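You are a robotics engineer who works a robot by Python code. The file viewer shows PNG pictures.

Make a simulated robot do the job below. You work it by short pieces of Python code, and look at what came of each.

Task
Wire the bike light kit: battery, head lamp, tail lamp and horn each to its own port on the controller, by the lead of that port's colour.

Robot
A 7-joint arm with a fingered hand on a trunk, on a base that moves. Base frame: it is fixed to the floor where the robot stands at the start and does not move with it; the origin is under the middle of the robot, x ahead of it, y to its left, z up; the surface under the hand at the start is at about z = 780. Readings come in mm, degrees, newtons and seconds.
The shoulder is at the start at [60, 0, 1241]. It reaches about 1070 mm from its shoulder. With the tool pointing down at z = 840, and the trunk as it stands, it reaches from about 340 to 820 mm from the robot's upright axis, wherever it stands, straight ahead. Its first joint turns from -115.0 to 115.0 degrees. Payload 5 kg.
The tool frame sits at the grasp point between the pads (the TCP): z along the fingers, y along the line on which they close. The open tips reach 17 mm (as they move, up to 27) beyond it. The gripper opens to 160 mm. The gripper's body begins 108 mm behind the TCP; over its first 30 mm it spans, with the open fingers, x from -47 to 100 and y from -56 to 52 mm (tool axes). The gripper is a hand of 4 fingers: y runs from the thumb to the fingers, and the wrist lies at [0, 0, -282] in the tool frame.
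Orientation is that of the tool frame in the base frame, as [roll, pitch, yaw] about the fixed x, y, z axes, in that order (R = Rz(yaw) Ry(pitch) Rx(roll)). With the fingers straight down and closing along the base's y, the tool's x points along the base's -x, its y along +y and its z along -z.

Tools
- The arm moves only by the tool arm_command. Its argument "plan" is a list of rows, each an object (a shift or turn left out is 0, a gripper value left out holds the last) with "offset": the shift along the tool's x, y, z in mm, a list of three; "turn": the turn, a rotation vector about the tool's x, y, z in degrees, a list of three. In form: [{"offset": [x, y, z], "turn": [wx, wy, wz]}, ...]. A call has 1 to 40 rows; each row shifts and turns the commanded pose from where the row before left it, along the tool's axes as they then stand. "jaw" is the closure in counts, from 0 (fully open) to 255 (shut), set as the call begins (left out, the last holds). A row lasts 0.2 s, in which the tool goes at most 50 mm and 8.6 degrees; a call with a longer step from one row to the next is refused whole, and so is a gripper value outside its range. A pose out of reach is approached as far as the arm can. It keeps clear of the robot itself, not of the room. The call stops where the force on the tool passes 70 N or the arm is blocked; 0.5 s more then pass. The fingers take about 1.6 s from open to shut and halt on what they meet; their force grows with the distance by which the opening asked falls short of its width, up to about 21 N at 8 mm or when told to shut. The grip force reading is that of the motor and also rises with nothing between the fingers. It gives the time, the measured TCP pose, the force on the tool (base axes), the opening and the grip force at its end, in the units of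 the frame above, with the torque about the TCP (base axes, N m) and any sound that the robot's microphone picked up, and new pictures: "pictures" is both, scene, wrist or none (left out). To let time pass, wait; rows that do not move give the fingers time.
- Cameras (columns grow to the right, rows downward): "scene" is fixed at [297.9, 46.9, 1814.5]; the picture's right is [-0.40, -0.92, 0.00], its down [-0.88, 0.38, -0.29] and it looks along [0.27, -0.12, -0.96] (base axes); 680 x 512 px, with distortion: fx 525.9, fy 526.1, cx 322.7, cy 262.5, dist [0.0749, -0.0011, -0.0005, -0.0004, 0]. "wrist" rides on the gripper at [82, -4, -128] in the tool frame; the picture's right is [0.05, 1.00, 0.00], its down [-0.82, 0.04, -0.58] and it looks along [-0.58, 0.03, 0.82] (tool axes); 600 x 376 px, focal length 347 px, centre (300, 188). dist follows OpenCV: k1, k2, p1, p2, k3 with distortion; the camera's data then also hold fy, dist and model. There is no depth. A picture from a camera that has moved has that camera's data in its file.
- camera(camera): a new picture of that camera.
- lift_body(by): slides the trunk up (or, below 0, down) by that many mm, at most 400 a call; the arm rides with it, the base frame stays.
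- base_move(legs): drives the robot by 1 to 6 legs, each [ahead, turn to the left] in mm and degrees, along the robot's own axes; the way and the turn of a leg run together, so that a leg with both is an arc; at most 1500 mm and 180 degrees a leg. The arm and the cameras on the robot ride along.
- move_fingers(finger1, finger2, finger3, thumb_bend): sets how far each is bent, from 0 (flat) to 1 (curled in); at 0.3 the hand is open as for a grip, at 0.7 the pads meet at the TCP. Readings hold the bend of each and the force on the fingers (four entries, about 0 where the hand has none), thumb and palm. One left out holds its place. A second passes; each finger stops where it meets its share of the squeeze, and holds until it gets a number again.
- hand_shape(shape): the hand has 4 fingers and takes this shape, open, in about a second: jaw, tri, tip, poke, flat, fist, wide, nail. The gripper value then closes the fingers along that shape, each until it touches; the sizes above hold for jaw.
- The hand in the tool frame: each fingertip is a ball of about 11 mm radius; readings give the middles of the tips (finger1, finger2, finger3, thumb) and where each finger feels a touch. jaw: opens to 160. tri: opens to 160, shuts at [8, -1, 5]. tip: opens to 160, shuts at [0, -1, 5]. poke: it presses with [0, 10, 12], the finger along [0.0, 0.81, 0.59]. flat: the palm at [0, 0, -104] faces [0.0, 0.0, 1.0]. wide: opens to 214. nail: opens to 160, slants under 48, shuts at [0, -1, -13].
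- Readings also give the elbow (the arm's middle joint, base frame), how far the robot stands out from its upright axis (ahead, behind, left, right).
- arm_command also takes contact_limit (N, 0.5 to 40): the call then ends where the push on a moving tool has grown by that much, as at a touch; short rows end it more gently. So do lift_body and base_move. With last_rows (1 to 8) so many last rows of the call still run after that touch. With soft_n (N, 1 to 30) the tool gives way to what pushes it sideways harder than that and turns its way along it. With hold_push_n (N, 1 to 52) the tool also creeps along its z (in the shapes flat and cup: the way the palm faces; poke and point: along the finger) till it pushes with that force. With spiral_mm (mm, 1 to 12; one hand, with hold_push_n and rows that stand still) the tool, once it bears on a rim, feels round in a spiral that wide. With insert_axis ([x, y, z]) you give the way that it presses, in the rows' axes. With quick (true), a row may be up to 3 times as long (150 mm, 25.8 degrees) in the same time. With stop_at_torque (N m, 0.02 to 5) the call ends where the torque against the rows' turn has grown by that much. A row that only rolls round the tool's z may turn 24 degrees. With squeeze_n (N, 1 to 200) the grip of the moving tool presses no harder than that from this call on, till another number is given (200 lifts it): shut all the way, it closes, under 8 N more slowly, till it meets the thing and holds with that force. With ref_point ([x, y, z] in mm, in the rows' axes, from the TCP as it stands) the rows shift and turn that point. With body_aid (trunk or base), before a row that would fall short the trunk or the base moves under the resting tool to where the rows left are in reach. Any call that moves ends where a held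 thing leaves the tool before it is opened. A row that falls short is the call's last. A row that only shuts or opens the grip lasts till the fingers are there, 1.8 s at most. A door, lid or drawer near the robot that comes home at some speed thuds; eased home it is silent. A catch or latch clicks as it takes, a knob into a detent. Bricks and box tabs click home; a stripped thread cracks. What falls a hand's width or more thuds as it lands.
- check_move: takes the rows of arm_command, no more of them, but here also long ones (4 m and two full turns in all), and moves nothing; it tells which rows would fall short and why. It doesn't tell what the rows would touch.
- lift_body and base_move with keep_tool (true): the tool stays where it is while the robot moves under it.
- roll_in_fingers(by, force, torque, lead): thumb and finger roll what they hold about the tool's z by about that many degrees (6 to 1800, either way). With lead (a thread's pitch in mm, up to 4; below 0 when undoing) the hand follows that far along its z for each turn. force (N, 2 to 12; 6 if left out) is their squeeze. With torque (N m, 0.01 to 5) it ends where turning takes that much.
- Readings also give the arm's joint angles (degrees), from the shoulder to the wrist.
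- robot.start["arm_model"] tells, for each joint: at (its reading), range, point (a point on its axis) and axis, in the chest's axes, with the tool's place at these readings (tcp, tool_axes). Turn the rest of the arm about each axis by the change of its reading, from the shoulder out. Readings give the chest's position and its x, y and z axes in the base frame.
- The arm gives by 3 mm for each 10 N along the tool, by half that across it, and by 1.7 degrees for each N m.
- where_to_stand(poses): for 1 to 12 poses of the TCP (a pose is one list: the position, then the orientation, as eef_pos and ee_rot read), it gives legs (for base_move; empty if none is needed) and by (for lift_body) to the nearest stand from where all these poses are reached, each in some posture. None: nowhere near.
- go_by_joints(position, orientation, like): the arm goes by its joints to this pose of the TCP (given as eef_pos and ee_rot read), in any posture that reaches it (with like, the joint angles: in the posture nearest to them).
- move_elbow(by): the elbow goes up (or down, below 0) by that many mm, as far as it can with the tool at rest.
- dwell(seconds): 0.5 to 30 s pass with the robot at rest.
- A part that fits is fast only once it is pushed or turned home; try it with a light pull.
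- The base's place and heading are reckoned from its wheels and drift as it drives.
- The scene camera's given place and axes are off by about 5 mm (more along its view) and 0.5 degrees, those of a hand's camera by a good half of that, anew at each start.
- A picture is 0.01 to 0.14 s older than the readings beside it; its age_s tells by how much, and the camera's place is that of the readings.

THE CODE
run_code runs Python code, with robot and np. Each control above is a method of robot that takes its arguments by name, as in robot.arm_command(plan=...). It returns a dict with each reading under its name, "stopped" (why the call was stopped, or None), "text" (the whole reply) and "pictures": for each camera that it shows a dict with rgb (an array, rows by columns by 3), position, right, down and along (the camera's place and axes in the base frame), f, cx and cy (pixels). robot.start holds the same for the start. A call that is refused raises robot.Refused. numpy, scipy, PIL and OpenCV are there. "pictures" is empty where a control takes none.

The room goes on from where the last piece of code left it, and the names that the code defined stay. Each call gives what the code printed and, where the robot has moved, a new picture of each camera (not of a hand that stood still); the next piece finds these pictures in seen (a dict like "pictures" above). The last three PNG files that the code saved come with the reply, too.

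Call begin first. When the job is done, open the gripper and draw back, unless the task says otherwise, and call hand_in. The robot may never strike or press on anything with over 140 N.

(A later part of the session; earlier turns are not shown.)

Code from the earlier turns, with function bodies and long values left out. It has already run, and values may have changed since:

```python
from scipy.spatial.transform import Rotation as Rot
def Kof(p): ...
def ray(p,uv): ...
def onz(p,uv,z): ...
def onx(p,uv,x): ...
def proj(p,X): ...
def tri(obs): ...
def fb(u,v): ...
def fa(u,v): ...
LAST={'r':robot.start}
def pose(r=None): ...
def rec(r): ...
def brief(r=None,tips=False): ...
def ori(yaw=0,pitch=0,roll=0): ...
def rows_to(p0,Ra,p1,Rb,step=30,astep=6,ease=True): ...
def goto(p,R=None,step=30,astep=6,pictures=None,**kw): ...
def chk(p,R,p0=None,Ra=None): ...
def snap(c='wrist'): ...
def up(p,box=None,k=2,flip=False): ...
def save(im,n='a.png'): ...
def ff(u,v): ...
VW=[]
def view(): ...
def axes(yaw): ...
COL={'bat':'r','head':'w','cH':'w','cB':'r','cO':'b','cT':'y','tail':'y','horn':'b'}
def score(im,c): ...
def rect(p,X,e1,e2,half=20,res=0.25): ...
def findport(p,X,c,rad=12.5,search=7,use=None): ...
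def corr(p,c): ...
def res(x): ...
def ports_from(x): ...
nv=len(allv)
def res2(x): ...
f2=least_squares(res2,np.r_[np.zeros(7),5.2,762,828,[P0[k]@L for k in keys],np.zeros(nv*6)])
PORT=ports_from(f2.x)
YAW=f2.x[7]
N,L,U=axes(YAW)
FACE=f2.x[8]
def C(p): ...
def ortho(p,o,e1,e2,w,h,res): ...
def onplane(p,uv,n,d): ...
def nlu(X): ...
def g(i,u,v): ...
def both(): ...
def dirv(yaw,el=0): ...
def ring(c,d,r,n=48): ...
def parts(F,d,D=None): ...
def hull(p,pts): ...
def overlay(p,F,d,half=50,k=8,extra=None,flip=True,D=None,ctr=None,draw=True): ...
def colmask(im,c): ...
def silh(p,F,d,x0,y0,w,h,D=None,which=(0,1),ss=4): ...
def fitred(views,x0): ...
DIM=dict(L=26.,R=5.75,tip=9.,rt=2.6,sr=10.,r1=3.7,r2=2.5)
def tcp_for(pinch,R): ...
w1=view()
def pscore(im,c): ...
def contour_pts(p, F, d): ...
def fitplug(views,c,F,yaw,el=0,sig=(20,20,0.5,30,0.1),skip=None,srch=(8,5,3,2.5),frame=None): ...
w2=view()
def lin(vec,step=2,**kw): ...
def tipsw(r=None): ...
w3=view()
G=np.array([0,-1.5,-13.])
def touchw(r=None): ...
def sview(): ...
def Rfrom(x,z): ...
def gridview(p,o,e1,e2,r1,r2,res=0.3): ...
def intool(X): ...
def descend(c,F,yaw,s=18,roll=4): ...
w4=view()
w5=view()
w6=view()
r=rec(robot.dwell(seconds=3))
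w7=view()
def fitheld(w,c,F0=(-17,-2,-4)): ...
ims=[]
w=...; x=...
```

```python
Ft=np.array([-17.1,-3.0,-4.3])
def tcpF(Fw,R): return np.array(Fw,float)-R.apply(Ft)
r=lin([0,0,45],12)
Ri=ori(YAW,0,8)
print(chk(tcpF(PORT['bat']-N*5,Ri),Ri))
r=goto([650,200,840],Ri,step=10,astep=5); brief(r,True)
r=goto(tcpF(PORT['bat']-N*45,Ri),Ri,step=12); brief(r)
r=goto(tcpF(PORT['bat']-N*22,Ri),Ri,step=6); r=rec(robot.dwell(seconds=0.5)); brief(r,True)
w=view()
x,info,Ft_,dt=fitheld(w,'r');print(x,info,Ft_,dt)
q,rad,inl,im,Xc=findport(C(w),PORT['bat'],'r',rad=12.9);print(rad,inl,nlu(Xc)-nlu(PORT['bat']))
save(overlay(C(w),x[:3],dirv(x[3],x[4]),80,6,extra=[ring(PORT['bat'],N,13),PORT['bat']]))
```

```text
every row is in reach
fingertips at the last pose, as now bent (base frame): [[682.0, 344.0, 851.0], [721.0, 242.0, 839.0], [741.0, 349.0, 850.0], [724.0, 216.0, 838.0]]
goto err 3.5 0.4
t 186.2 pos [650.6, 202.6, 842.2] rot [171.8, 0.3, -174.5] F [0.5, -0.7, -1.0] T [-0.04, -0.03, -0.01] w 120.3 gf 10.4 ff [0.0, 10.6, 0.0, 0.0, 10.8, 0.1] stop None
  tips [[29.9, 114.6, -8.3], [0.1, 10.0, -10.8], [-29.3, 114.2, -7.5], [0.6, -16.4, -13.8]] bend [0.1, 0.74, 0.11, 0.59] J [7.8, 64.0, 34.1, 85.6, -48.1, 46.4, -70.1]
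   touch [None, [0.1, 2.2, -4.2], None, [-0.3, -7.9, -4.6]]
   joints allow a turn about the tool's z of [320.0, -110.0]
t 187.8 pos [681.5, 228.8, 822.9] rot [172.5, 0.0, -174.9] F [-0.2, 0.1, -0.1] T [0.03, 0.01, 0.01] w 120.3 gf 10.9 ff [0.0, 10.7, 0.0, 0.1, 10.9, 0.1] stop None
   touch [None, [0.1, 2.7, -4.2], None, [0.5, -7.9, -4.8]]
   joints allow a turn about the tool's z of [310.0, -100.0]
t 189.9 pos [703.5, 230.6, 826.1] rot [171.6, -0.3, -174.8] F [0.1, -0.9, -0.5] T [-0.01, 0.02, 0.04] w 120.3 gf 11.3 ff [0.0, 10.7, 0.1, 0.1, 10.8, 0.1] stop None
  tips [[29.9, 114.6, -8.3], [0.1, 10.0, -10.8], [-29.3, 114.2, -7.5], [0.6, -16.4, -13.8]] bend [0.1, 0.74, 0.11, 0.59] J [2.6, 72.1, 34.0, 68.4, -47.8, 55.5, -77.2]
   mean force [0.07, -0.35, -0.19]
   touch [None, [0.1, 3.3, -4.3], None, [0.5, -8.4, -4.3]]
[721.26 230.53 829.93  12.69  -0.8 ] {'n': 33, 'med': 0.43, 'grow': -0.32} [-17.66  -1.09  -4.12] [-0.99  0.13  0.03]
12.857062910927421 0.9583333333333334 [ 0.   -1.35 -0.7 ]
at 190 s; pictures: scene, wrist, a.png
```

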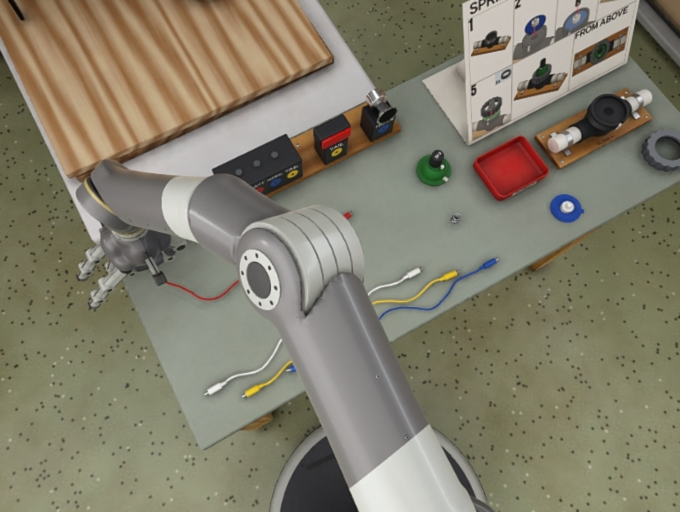

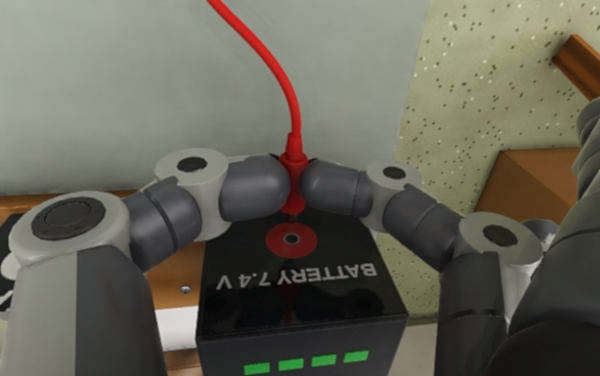

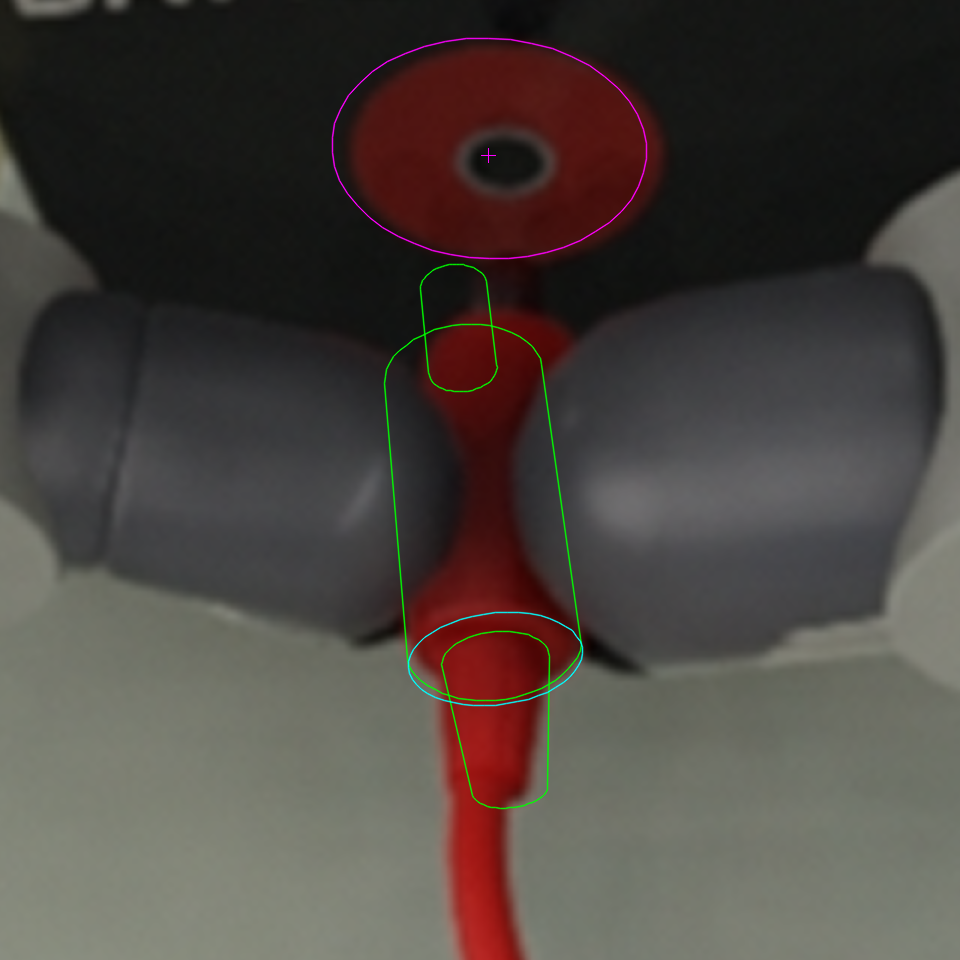

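```python
def pscore(im,c):
    im=im.astype(float);R,G_,B=im[...,0],im[...,1],im[...,2];S=R+G_+B+40
    if c=='w': return np.minimum((R+G_+B)/3,195)
    if c=='r': return np.clip(R-G_,0,None)/S*260
    if c=='y': return np.clip((R+G_)/2-B,0,None)/S*400
    if c=='b': return np.clip(B-R,0,None)/S*350
def fitheld(w,c,F0=None,sig=(1.5,1.5,1.5,4,4)):
    p_,R_=w['tcp'];d0=R_.apply([-1,0,0]);F0=Ft if F0 is None else F0
    x,info=fitplug([C(w)],c,p_+R_.apply(F0),np.degrees(np.arctan2(d0[1],d0[0])),np.degrees(np.arcsin(d0[2])),sig=sig,skip=(-23,-3),srch=(3,2.5,2))
    return x,info,R_.inv().apply(x[:3]-p_),R_.inv().apply(dirv(x[3],x[4]))
def gam(im,g=0.6): return (255*(im/255.)**g).astype(np.uint8)
def look(k,show=True,half=70,z=7,fit=True):
    w=view();c=COL[k];p_,R_=w['tcp']
    if fit:
        x,info,Ft_,dt=fitheld(w,c);print('held',Ft_,dt,info)
    Fw=p_+R_.apply(Ft);dw=R_.apply([-1,0,0]);T=Fw+dw*DIM['tip']
    q,rad,inl,im,Xc=findport(C(w),PORT[k],c,rad=12.9,search=4)
    e=nlu(Xc)-nlu(T)
    print('port rad',round(rad,2),'inl',round(inl,2),'port-nominal',nlu(Xc)-nlu(PORT[k]),'port - pin tip (N,L,U)',e)
    if show:
        ww=dict(C(w));ww['rgb']=gam(w['rgb'])
        save(np.hstack([overlay(ww,Fw,dw,half,z,extra=[ring(Xc,N,12.9),Xc],ctr=proj(ww,Fw)),overlay(ww,Fw,dw,half,z,draw=False,ctr=proj(ww,Fw))]))
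    return w,e
w,e=look('bat',False)
r=lin(N*(e[0]-4)+L*e[1]+U*e[2],2); r=rec(robot.dwell(seconds=0.5)); brief(r)
w,e=look('bat')
```

```text
held [-18.35  -4.02  -5.18] [-1.    0.    0.02] {'n': 56, 'med': 0.38, 'grow': -0.08}
port rad 12.85 inl 0.96 port-nominal [-0.   -1.35 -0.71] port - pin tip (N,L,U) [14.56 -0.53 -1.29]
t 191.8 pos [716.6, 230.8, 825.0] rot [171.6, -0.3, -174.9] F [0.0, 0.3, 0.3] T [-0.01, 0.0, 0.05] w 120.3 gf 11.1 ff [0.0, 10.7, 0.1, 0.1, 10.9, 0.0] stop None
   mean force [-0.06, 0.16, -0.06]
   touch [None, [-0.4, 3.9, -4.8], None, [-0.5, -8.6, -3.4]]
held [-16.45  -2.31  -3.66] [-1. -0. -0.] {'n': 55, 'med': 0.18, 'grow': -0.41}
port rad 12.93 inl 0.75 port-nominal [ 0.    0.43 -2.26] port - pin tip (N,L,U) [ 1.51  2.29 -1.74]
at 192 s; pictures: scene, wrist, a.png
```

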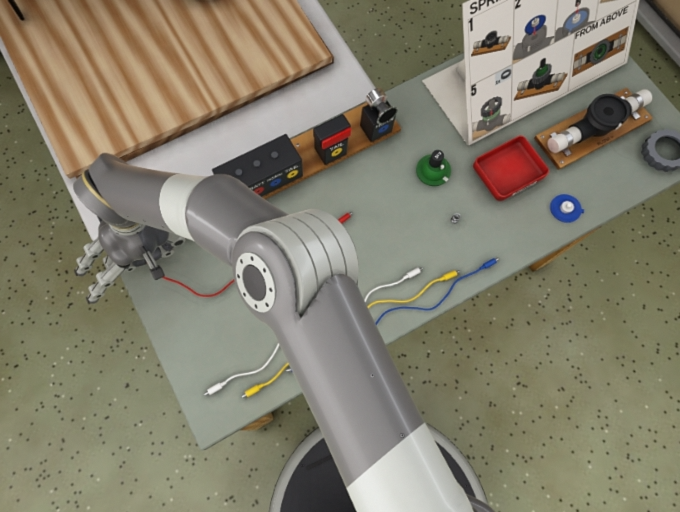

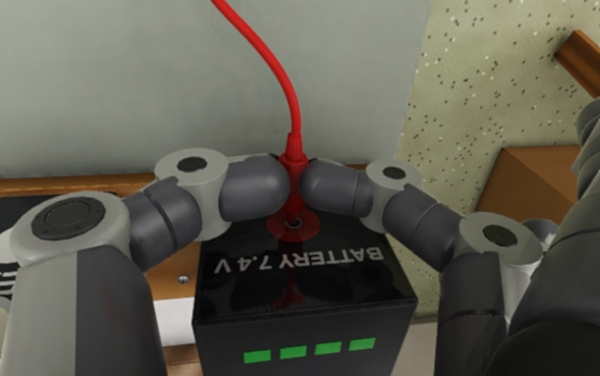

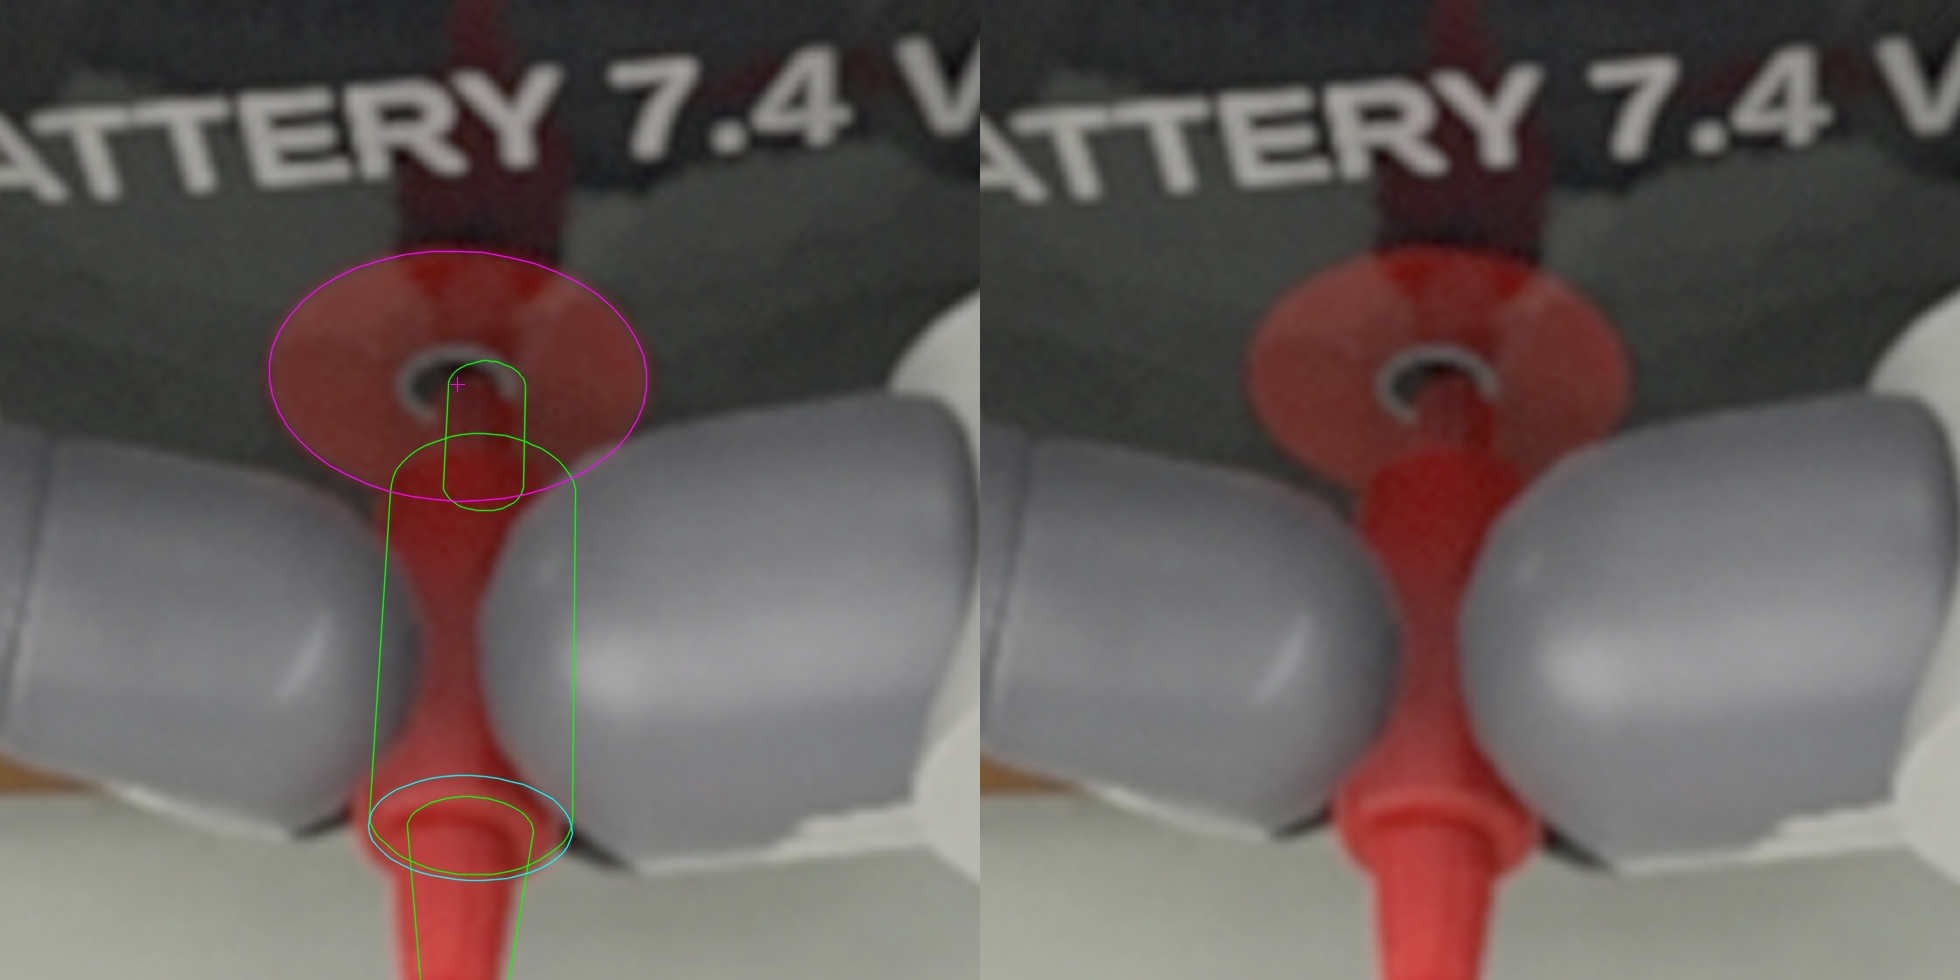

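```python
al=VW+[w1,w2,w3,w4,w5,w6,w7,w]
ps=[];Rs_=[]
for p in al:
    p_,R_=p['tcp'];ps.append(R_.inv().apply(p['position']-p_));M=np.stack([p['right'],p['down'],p['along']],1);Rs_.append(R_.inv()*Rot.from_matrix(M))
ps=np.array(ps);Rm=Rot.concatenate(Rs_).mean()
print(ps.mean(0),ps.std(0));print(np.degrees([(Rm.inv()*q).as_rotvec() for q in Rs_]).std(0));print(ps)
```

```text
[  81.33   -3.8  -127.72] [0.96 1.01 0.96]
[0.04 0.07 0.07]
[[  80.29   -2.94 -127.89]
 [  80.35   -4.83 -129.13]
 [  81.61   -4.29 -127.83]
 [  82.47   -4.94 -126.76]
 [  81.34   -4.58 -127.58]
 [  81.37   -4.34 -127.09]
 [  81.02   -3.1  -127.24]
 [  81.79   -3.27 -126.46]
 [  79.14   -4.01 -129.05]
 [  81.19   -2.02 -127.93]
 [  81.28   -1.69 -127.73]
 [  80.12   -6.08 -129.39]
 [  81.39   -3.57 -128.54]
 [  83.11   -3.51 -127.02]
 [  80.68   -3.05 -126.24]
 [  80.85   -4.06 -126.08]
 [  82.22   -4.34 -128.6 ]
 [  82.22   -4.34 -128.6 ]
 [  82.82   -3.19 -127.5 ]]
at 192 s; pictures: none, as the robot has not moved
```

```python
d_=f2.x[18:].reshape(nv,6);print('bundle per-view',d_.std(0))
A=[];B=[]
for i,p in enumerate(VW[:10]):
    M=Rm.as_matrix();A.append(M@d_[3+i,:3]);B.append(ps[i]-ps.mean(0))
A=np.array(A).ravel();B=np.array(B).ravel();print('slope',A@B/(B@B),np.corrcoef(A,B)[0,1])
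PM=np.array([81.6,-4.0,-127.8])
def tie(p,wc=0.6):
    p_,R_=p['tcp'];Mc=Rot.from_matrix(np.stack([p['right'],p['down'],p['along']],1))
    Rt=Rot.concatenate([R_,Mc*Rm.inv()]).mean()
    pt_=wc*(p['position']-Rt.apply(PM))+(1-wc)*p_
    q=dict(p);q['tcp']=(pt_,Rt);q['position']=pt_+Rt.apply(PM);q['right'],q['down'],q['along']=(Rt*Rm).as_matrix().T
    return q
def view():
    r=robot.camera(camera='wrist'); p=r['pictures']['wrist']; p['tcp']=pose(); return tie(p)
for ww in (w5,w6,w7,w):
    x,info,Ft_,dt=fitheld(tie(ww),'r');print(Ft_,dt*100,info)
Ft=fitheld(tie(w7),'r')[2]
w,e=look('bat')
```

```text
bundle per-view [0.29 0.28 0.28 0.06 0.05 0.03]
slope -0.21887467091860682 -0.6981904195700838
[-17.78  -2.38  -4.83] [-99.96  -2.51   0.86] {'n': 60, 'med': 0.39, 'grow': 0.01}
[-17.22  -2.96  -4.21] [-99.99  -1.66   0.13] {'n': 57, 'med': 0.26, 'grow': -0.55}
[-17.26  -2.95  -4.24] [-99.99  -1.09   0.04] {'n': 57, 'med': 0.32, 'grow': -0.59}
[-17.27  -2.76  -4.24] [-100.      0.12    0.99] {'n': 55, 'med': 0.13, 'grow': -0.41}
held [-17.36  -2.65  -4.13] [-1.    0.    0.01] {'n': 54, 'med': 0.15, 'grow': -0.43}
port rad 12.87 inl 0.75 port-nominal [-0.    0.22 -1.65] port - pin tip (N,L,U) [ 2.07  1.6  -0.98]
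at 192 s; pictures: a.png
```

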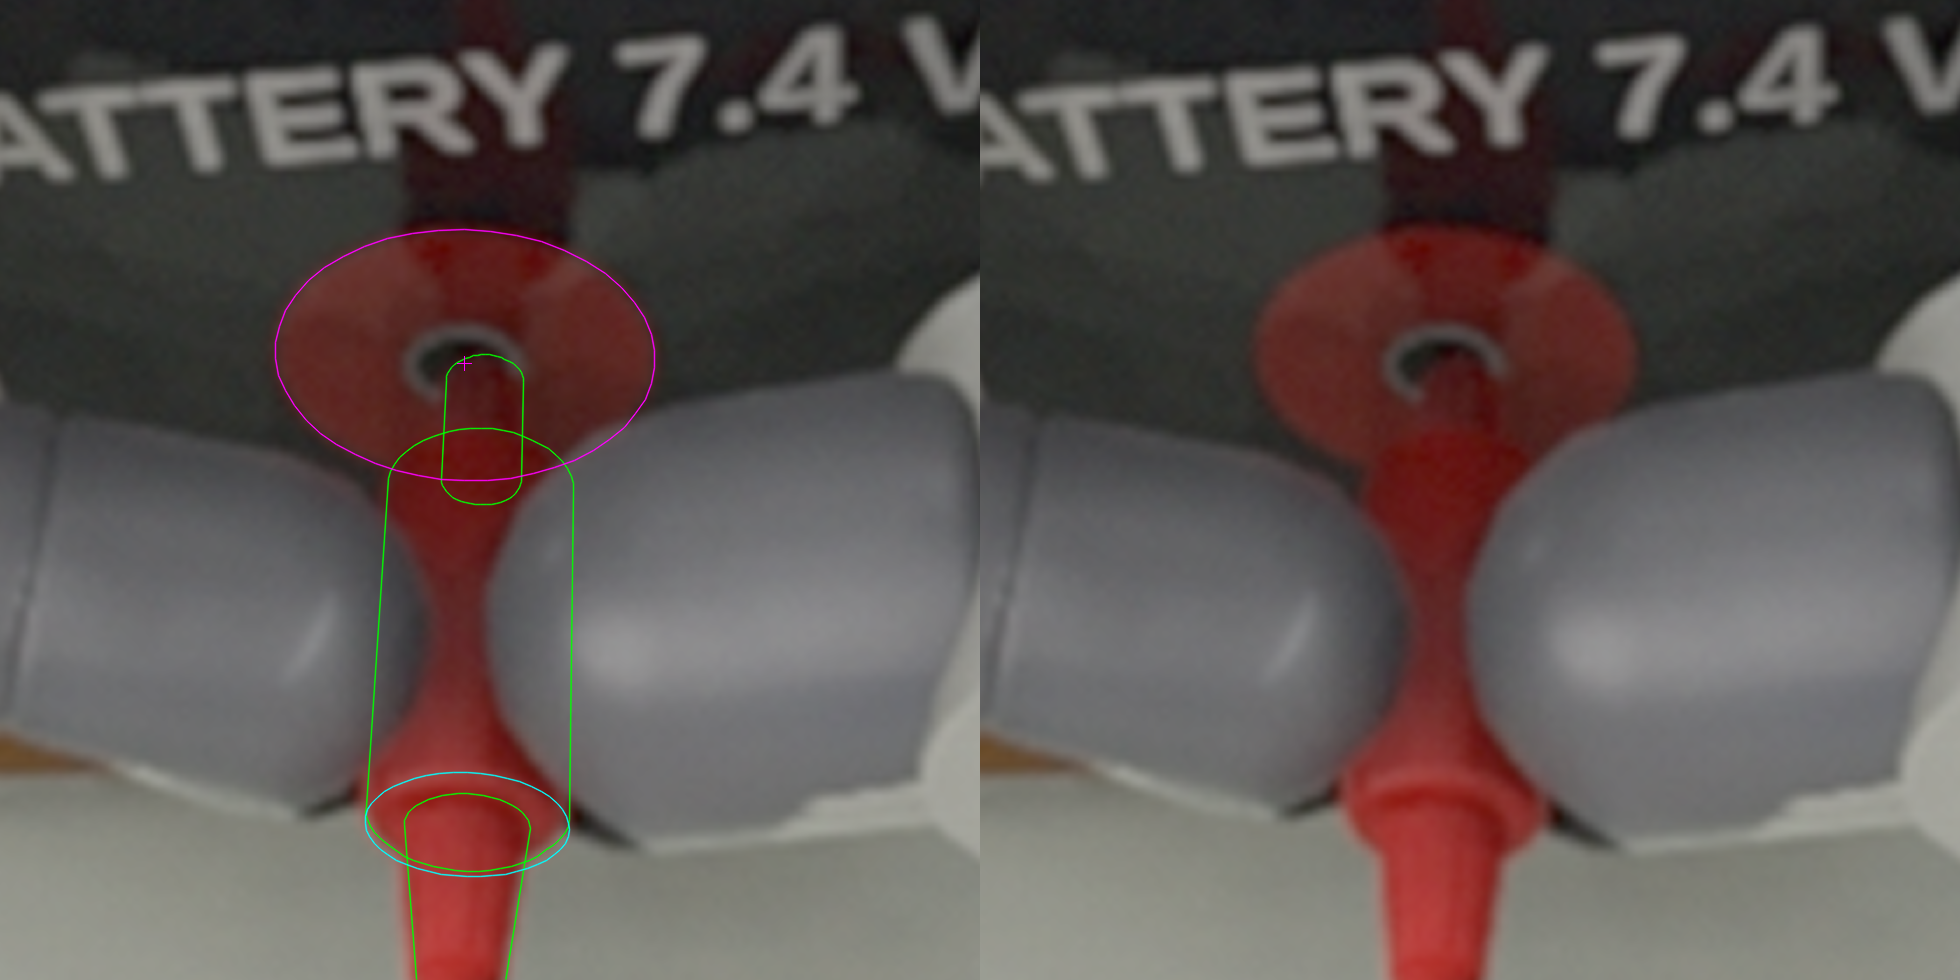

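```python
def view():
    r=robot.camera(camera='wrist'); p=r['pictures']['wrist']; p['tcp']=pose(); return tie(p,0.8)
r=lin(L*1.4-U*0.3,1.5); r=rec(robot.dwell(seconds=0.5)); brief(r)
w,e=look('bat',False)
r=lin(N*8,0.5,contact_limit=3); brief(r); r=rec(robot.dwell(seconds=0.5)); brief(r)
w,e=look('bat')
```

```text
t 192.7 pos [716.9, 231.2, 824.3] rot [171.7, -0.2, -174.8] F [1.0, -0.8, 0.5] T [-0.01, -0.01, 0.02] w 120.3 gf 10.5 ff [0.1, 10.7, 0.0, 0.0, 10.9, 0.0] stop None
   mean force [0.6, -0.39, 0.49]
   touch [None, [-0.6, 2.9, -3.9], None, [0.3, -8.2, -4.3]]
held [-17.36  -2.67  -4.13] [-1.    0.    0.01] {'n': 54, 'med': 0.25, 'grow': -0.47}
port rad 12.84 inl 0.78 port-nominal [-0.   -0.8  -1.14] port - pin tip (N,L,U) [ 1.34  0.55 -0.5 ]
t 195.2 pos [718.7, 231.8, 823.4] rot [171.6, -0.4, -174.9] F [0.1, -0.1, -1.0] T [0.01, 0.01, 0.01] w 120.4 gf 11.6 ff [0.0, 11.2, 0.0, 0.0, 11.8, 0.0] stop stopped in row 10: the force on the tool changed by as much as was asked; the commanded pose now lies on the row's line, as far along as the tool got
   touch [None, [-2.1, 2.0, -3.6], None, [-0.2, -8.2, -3.7]]
   joints allow a turn about the tool's z of [310.0, -100.0]
   stopped in row 10 the force on the tool changed by as much as was asked; the commanded pose now lies on the row's line, as far along as the tool got
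t 195.7 pos [718.7, 231.9, 823.5] rot [171.6, -0.4, -174.9] F [-0.7, -0.7, -1.6] T [-0.01, 0.03, -0.03] w 120.4 gf 11.5 ff [0.0, 10.9, 0.0, 0.0, 12.2, 0.1] stop None
   mean force [-0.61, -0.53, -0.7]
   touch [None, [-1.0, 2.2, -3.9], None, [-2.1, -8.5, -4.7]]
held [-17.35  -2.89  -4.15] [-1.   -0.    0.01] {'n': 54, 'med': 0.33, 'grow': -0.41}
port rad 12.71 inl 0.75 port-nominal [-0.   -0.96 -0.67] port - pin tip (N,L,U) [-1.38  0.06 -0.15]
at 196 s; pictures: scene, wrist, a.png
```

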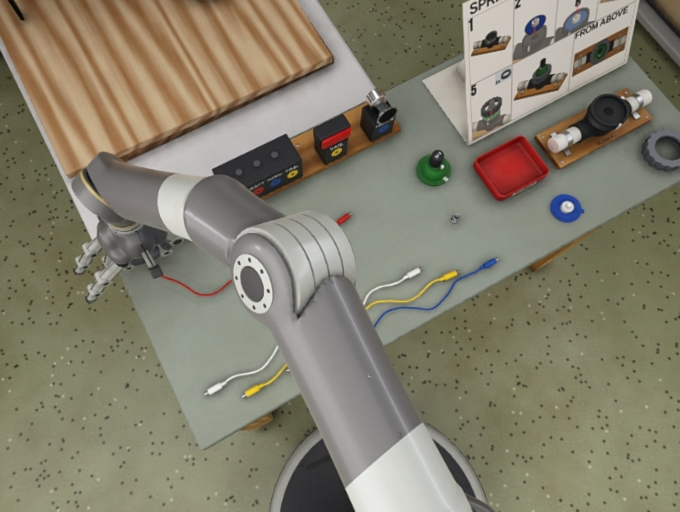

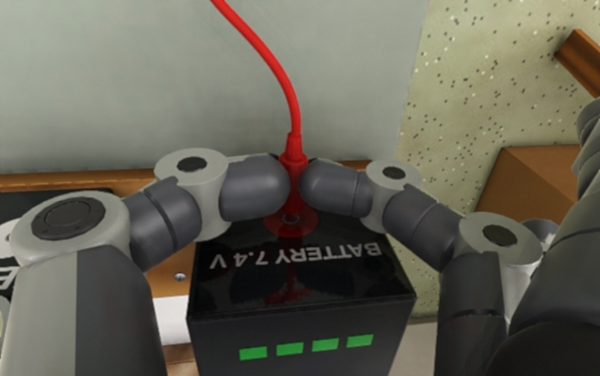

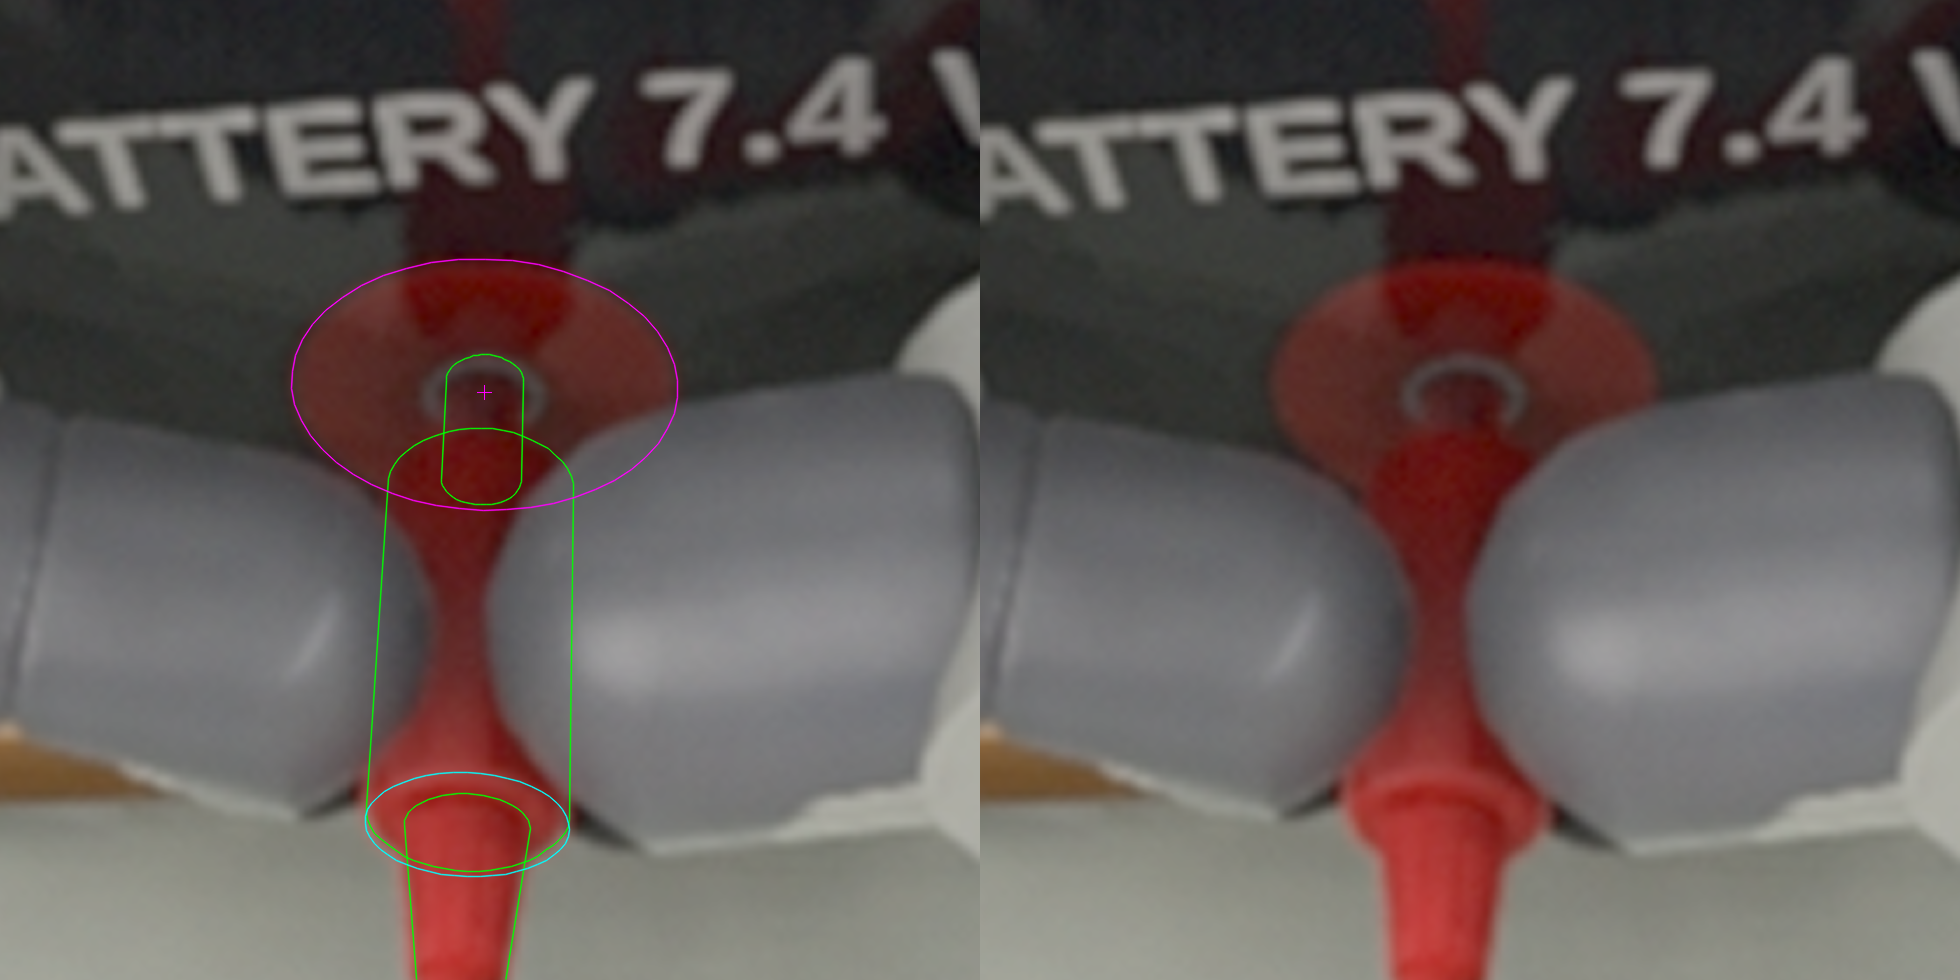

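```python
def fmean():
    r=rec(robot.dwell(seconds=0.5));return nlu(np.array(r['mean force']))
def depth():
    p_,R_=pose();return (p_+R_.apply(Ft))@N+DIM['tip']-FACE
def sounds(r): return {k:v for k,v in r.items() if 'sound' in k or 'hear' in k}
r=lin(-U*0.3-L*0.15,1)
for i in range(10):
    r=lin(N*1.0,0.5); sd=sounds(r); f=fmean()
    print(i,'depth',round(depth(),1),'F',f,'ff',LAST['r']['finger forces'],sd,sounds(LAST['r']),r['stopped'])
    if f[0]<-11 or abs(f[1])>4 or abs(f[2])>4: break
w,e=look('bat')
```

```text
0 depth 0.8 F [-0.23 -0.17 -1.39] ff [0.0, 11.0, 0.0, 0.0, 12.2, 0.0] {} {} None
1 depth 0.9 F [-0.79 -0.45 -0.53] ff [0.1, 11.0, 0.0, 0.0, 12.1, 0.0] {} {} None
2 depth 2.4 F [-4.11 -1.51  0.29] ff [0.0, 11.0, 0.0, 0.1, 12.6, 0.0] {} {} None
3 depth 2.8 F [-5.17 -1.17  0.16] ff [0.0, 11.0, 0.0, 0.0, 12.7, 0.1] {} {} None
4 depth 3.1 F [-6.73 -1.12  0.45] ff [0.0, 11.0, 0.0, 0.1, 12.7, 0.0] {} {} None
5 depth 4.6 F [-6.96 -0.82  0.21] ff [0.1, 10.8, 0.0, 0.0, 12.5, 0.1] {} {} None
6 depth 6.6 F [-6.49 -1.31  0.21] ff [0.0, 10.5, 0.1, 0.0, 12.6, 0.1] {} {} None
7 depth 6.9 F [-7.2  -1.17  0.6 ] ff [0.1, 10.8, 0.1, 0.0, 12.9, 0.0] {} {} None
8 depth 7.5 F [-6.07 -1.77  0.77] ff [0.0, 10.7, 0.0, 0.0, 12.6, 0.0] {} {} None
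9 depth 8.1 F [-6.24 -0.75  0.88] ff [0.1, 11.2, 0.0, 0.1, 12.6, 0.0] {} {} None
held [-16.96  -3.2   -4.05] [-1.   -0.01 -0.01] {'n': 21, 'med': 1.13, 'grow': -0.04}
port rad 10.34 inl 0.46 port-nominal [0.   0.43 1.57] port - pin tip (N,L,U) [-7.71  0.35  2.27]
at 207 s; pictures: scene, wrist, a.png
```

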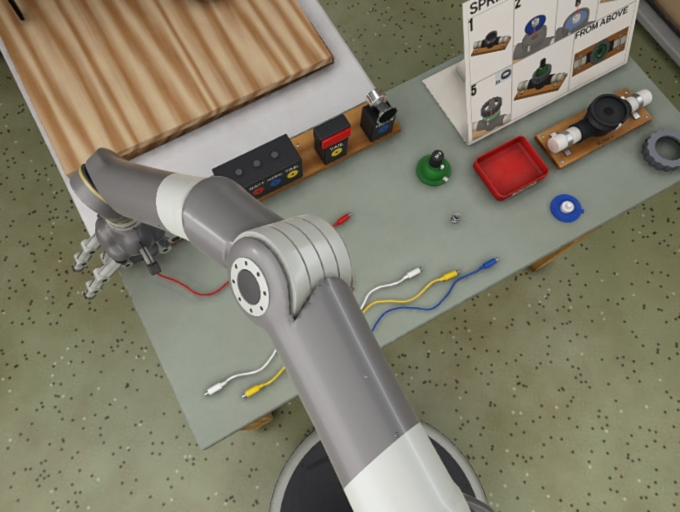

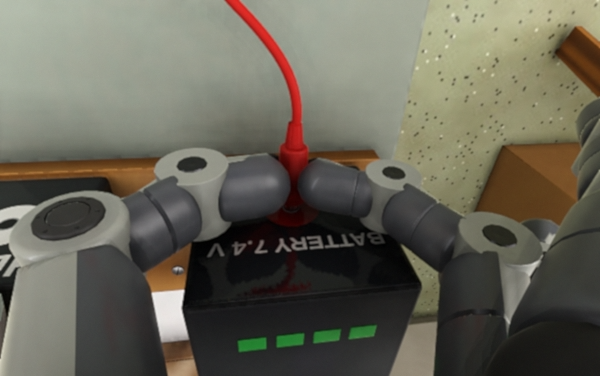

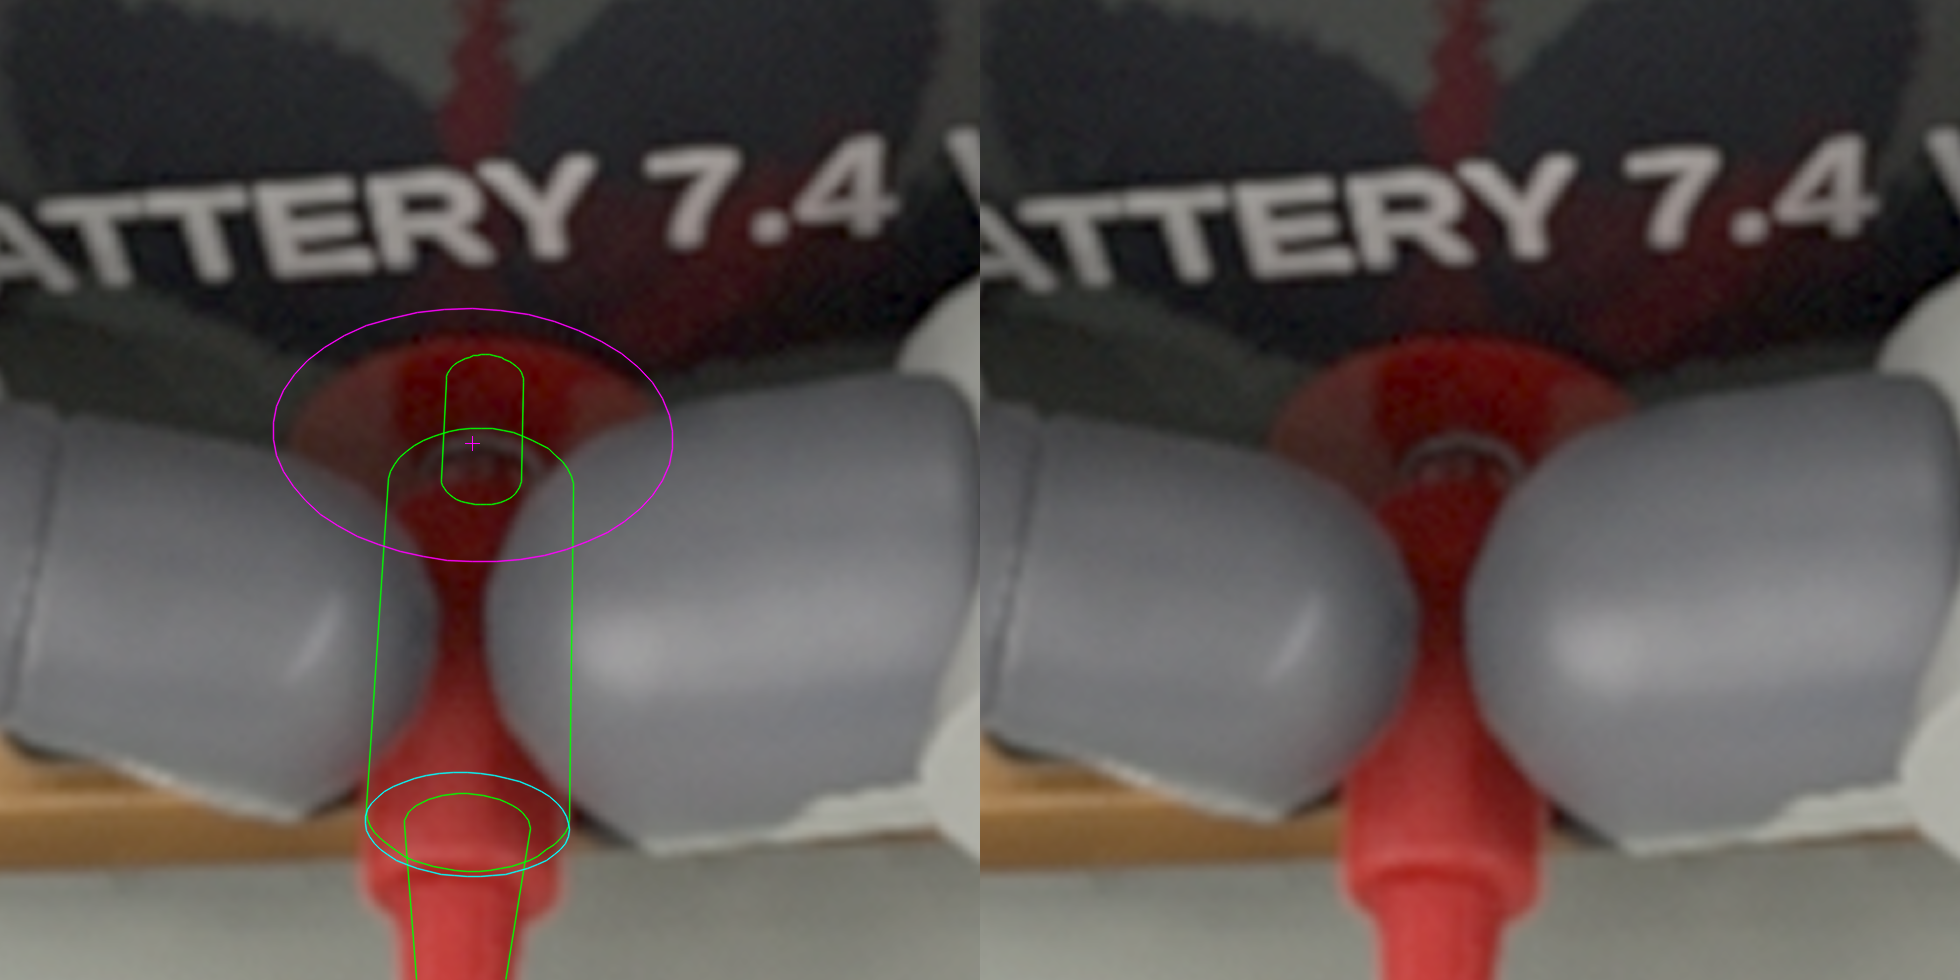

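```python
r=lin(-N*1.2,0.6); print(fmean())
r=rec(robot.arm_command(plan=[{}]*8,squeeze_n=200)); brief(r,True); print(r['shape'])
r=rec(robot.dwell(seconds=1.5)); brief(r,True)
w,e=look('bat',fit=False)
```

```text
[-4.99  0.04 -0.67]
t 209.3 pos [725.9, 232.6, 823.6] rot [171.6, -0.4, -174.9] F [-3.9, -0.3, -1.0] T [-0.02, -0.04, 0.01] w 130.9 gf 11.5 ff [0.0, 11.0, 0.0, 0.0, 11.5, 0.0] stop None
  tips [[29.4, 125.9, -16.1], [0.1, 10.0, -10.8], [-30.0, 125.4, -16.4], [0.6, -16.4, -13.8]] bend [0.0, 0.74, 0.0, 0.59] J [0.9, 75.2, 33.8, 61.1, -47.7, 59.7, -81.2]
   mean force [-4.59, -0.25, -0.61]
   touch [None, [-0.6, 2.7, -2.4], None, [-1.0, -8.2, -2.2]]
   joints allow a turn about the tool's z of [300.0, -90.0]
fingers
t 210.8 pos [725.9, 232.6, 823.7] rot [171.6, -0.4, -174.9] F [-5.3, -0.6, -1.0] T [0.03, 0.01, 0.0] w 130.9 gf 11.4 ff [0.0, 11.0, 0.1, 0.1, 11.4, 0.0] stop None
  tips [[29.4, 125.9, -16.1], [0.1, 10.0, -10.8], [-30.0, 125.4, -16.4], [0.6, -16.4, -13.8]] bend [0.0, 0.74, 0.0, 0.59] J [0.9, 75.2, 33.8, 61.1, -47.7, 59.7, -81.2]
   mean force [-4.3, -0.03, -0.47]
   touch [None, [-1.8, 2.7, -3.1], None, [-1.0, -8.6, -2.9]]
port rad 12.35 inl 0.5 port-nominal [ 0.    0.14 -0.49] port - pin tip (N,L,U) [-7.76  0.21 -0.09]
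at 211 s; pictures: scene, wrist, a.png
```

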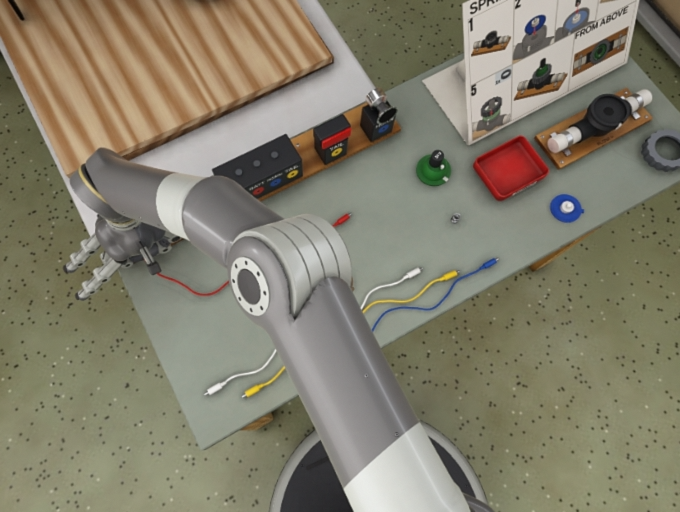

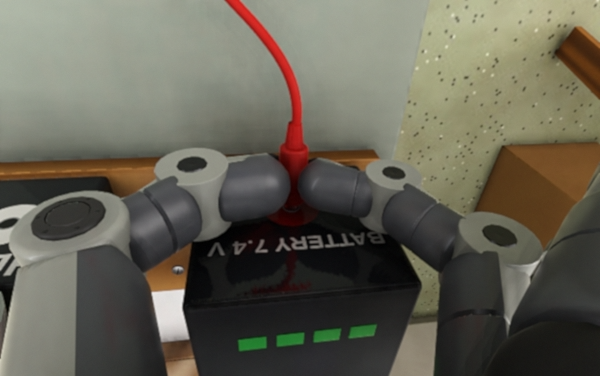

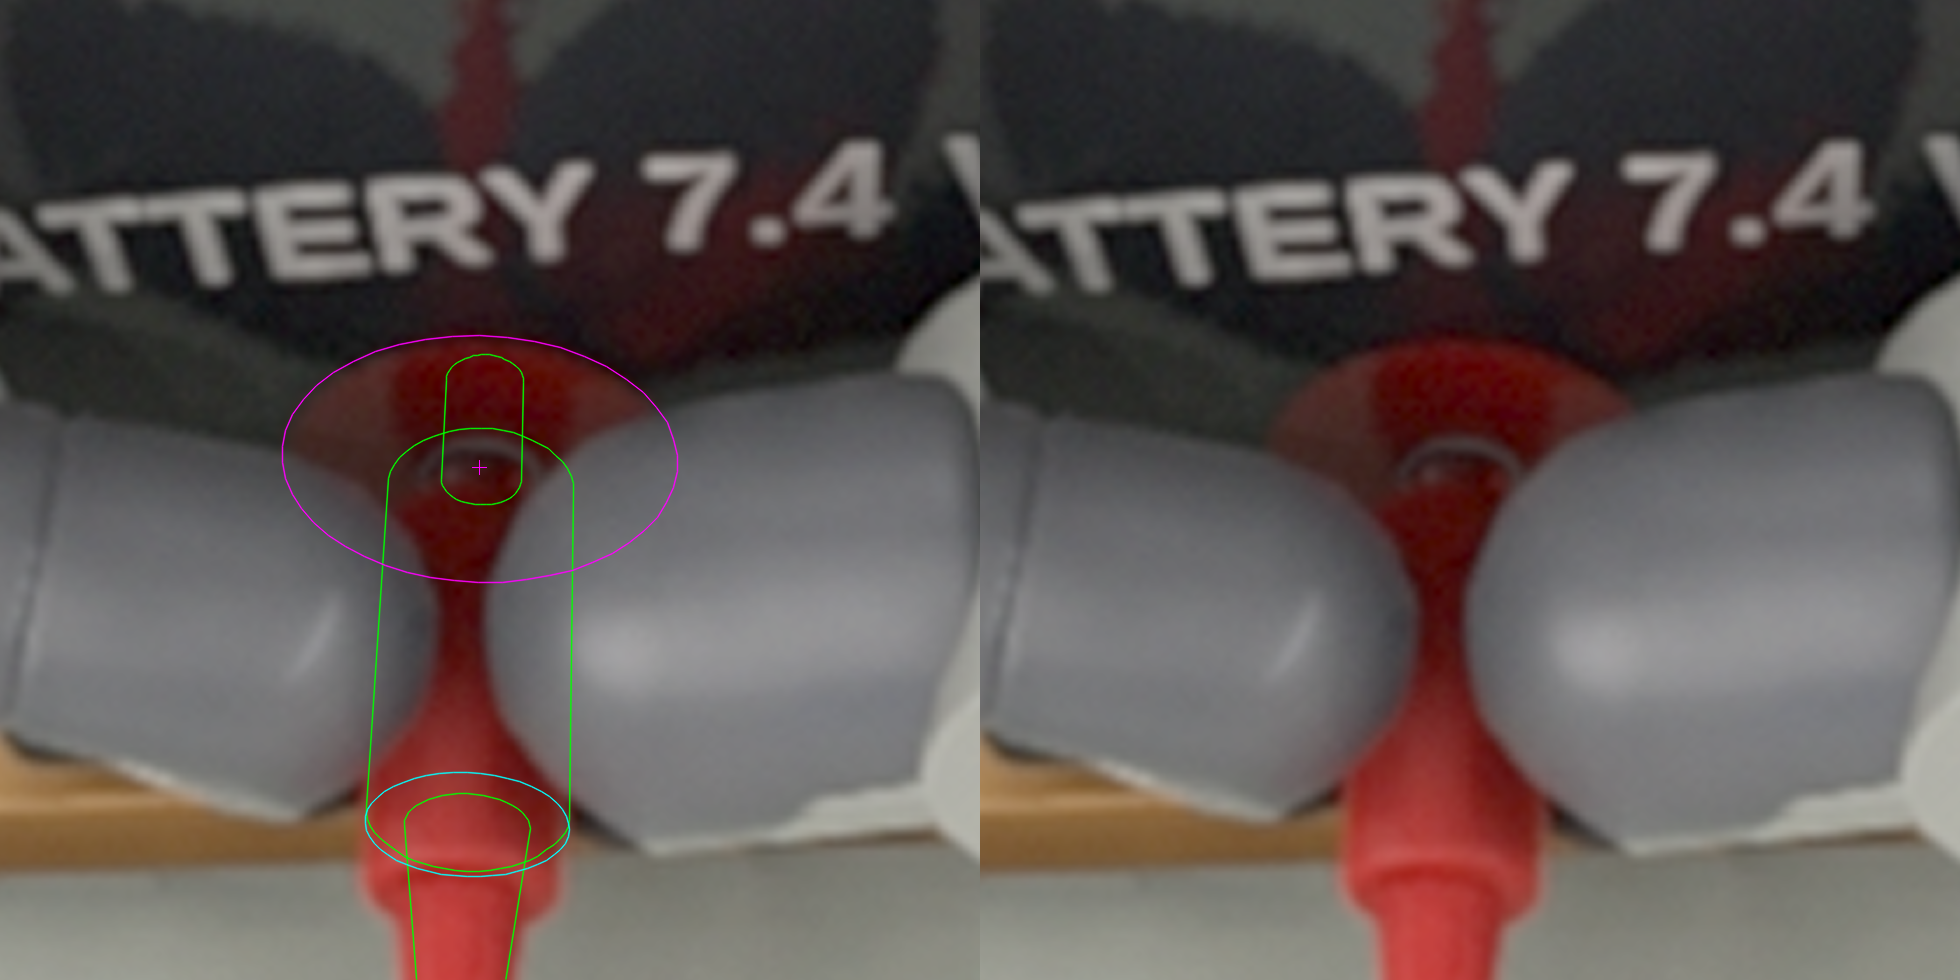

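```python
r=rec(robot.arm_command(plan=[{}]*6,jaw=255,squeeze_n=20)); brief(r,True); print(r['shape'])
r=rec(robot.dwell(seconds=1.5)); brief(r,True)
w,e=look('bat',fit=False)
```

```text
t 212.1 pos [725.9, 232.5, 823.8] rot [171.6, -0.4, -174.9] F [-4.4, 0.0, -0.7] T [0.02, 0.01, 0.01] w 0.0 gf 19.4 ff [0.1, 17.6, 0.0, 0.0, 18.1, 0.1] stop None
  tips [[30.2, 102.6, 2.6], [0.1, 10.0, -10.8], [-29.9, 100.4, 1.8], [0.4, -15.7, -13.1]] bend [0.21, 0.74, 0.22, 0.59] J [0.9, 75.2, 33.8, 61.1, -47.7, 59.7, -81.2]
   mean force [-4.53, -0.16, -0.39]
   touch [None, [-1.7, 3.4, -2.5], None, [-1.4, -7.6, -3.3]]
   joints allow a turn about the tool's z of [300.0, -90.0]
nail
t 213.6 pos [725.9, 232.5, 823.8] rot [171.6, -0.4, -174.9] F [-5.3, -1.2, 0.0] T [0.01, 0.01, 0.02] w 0.0 gf 19.4 ff [0.1, 17.7, 0.0, 0.0, 18.2, 0.0] stop None
  tips [[30.2, 94.7, 4.7], [0.1, 10.0, -10.8], [-29.5, 93.8, 3.7], [0.4, -15.7, -13.1]] bend [0.27, 0.74, 0.27, 0.6] J [0.9, 75.2, 33.8, 61.1, -47.7, 59.7, -81.2]
   mean force [-4.61, -0.42, -0.26]
   touch [None, [-1.8, 2.4, -1.5], None, [-0.1, -8.2, -2.8]]
port rad 11.95 inl 0.47 port-nominal [-0.    0.12 -0.14] port - pin tip (N,L,U) [-7.75  0.3   0.16]
at 214 s; pictures: scene, wrist, a.png
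```

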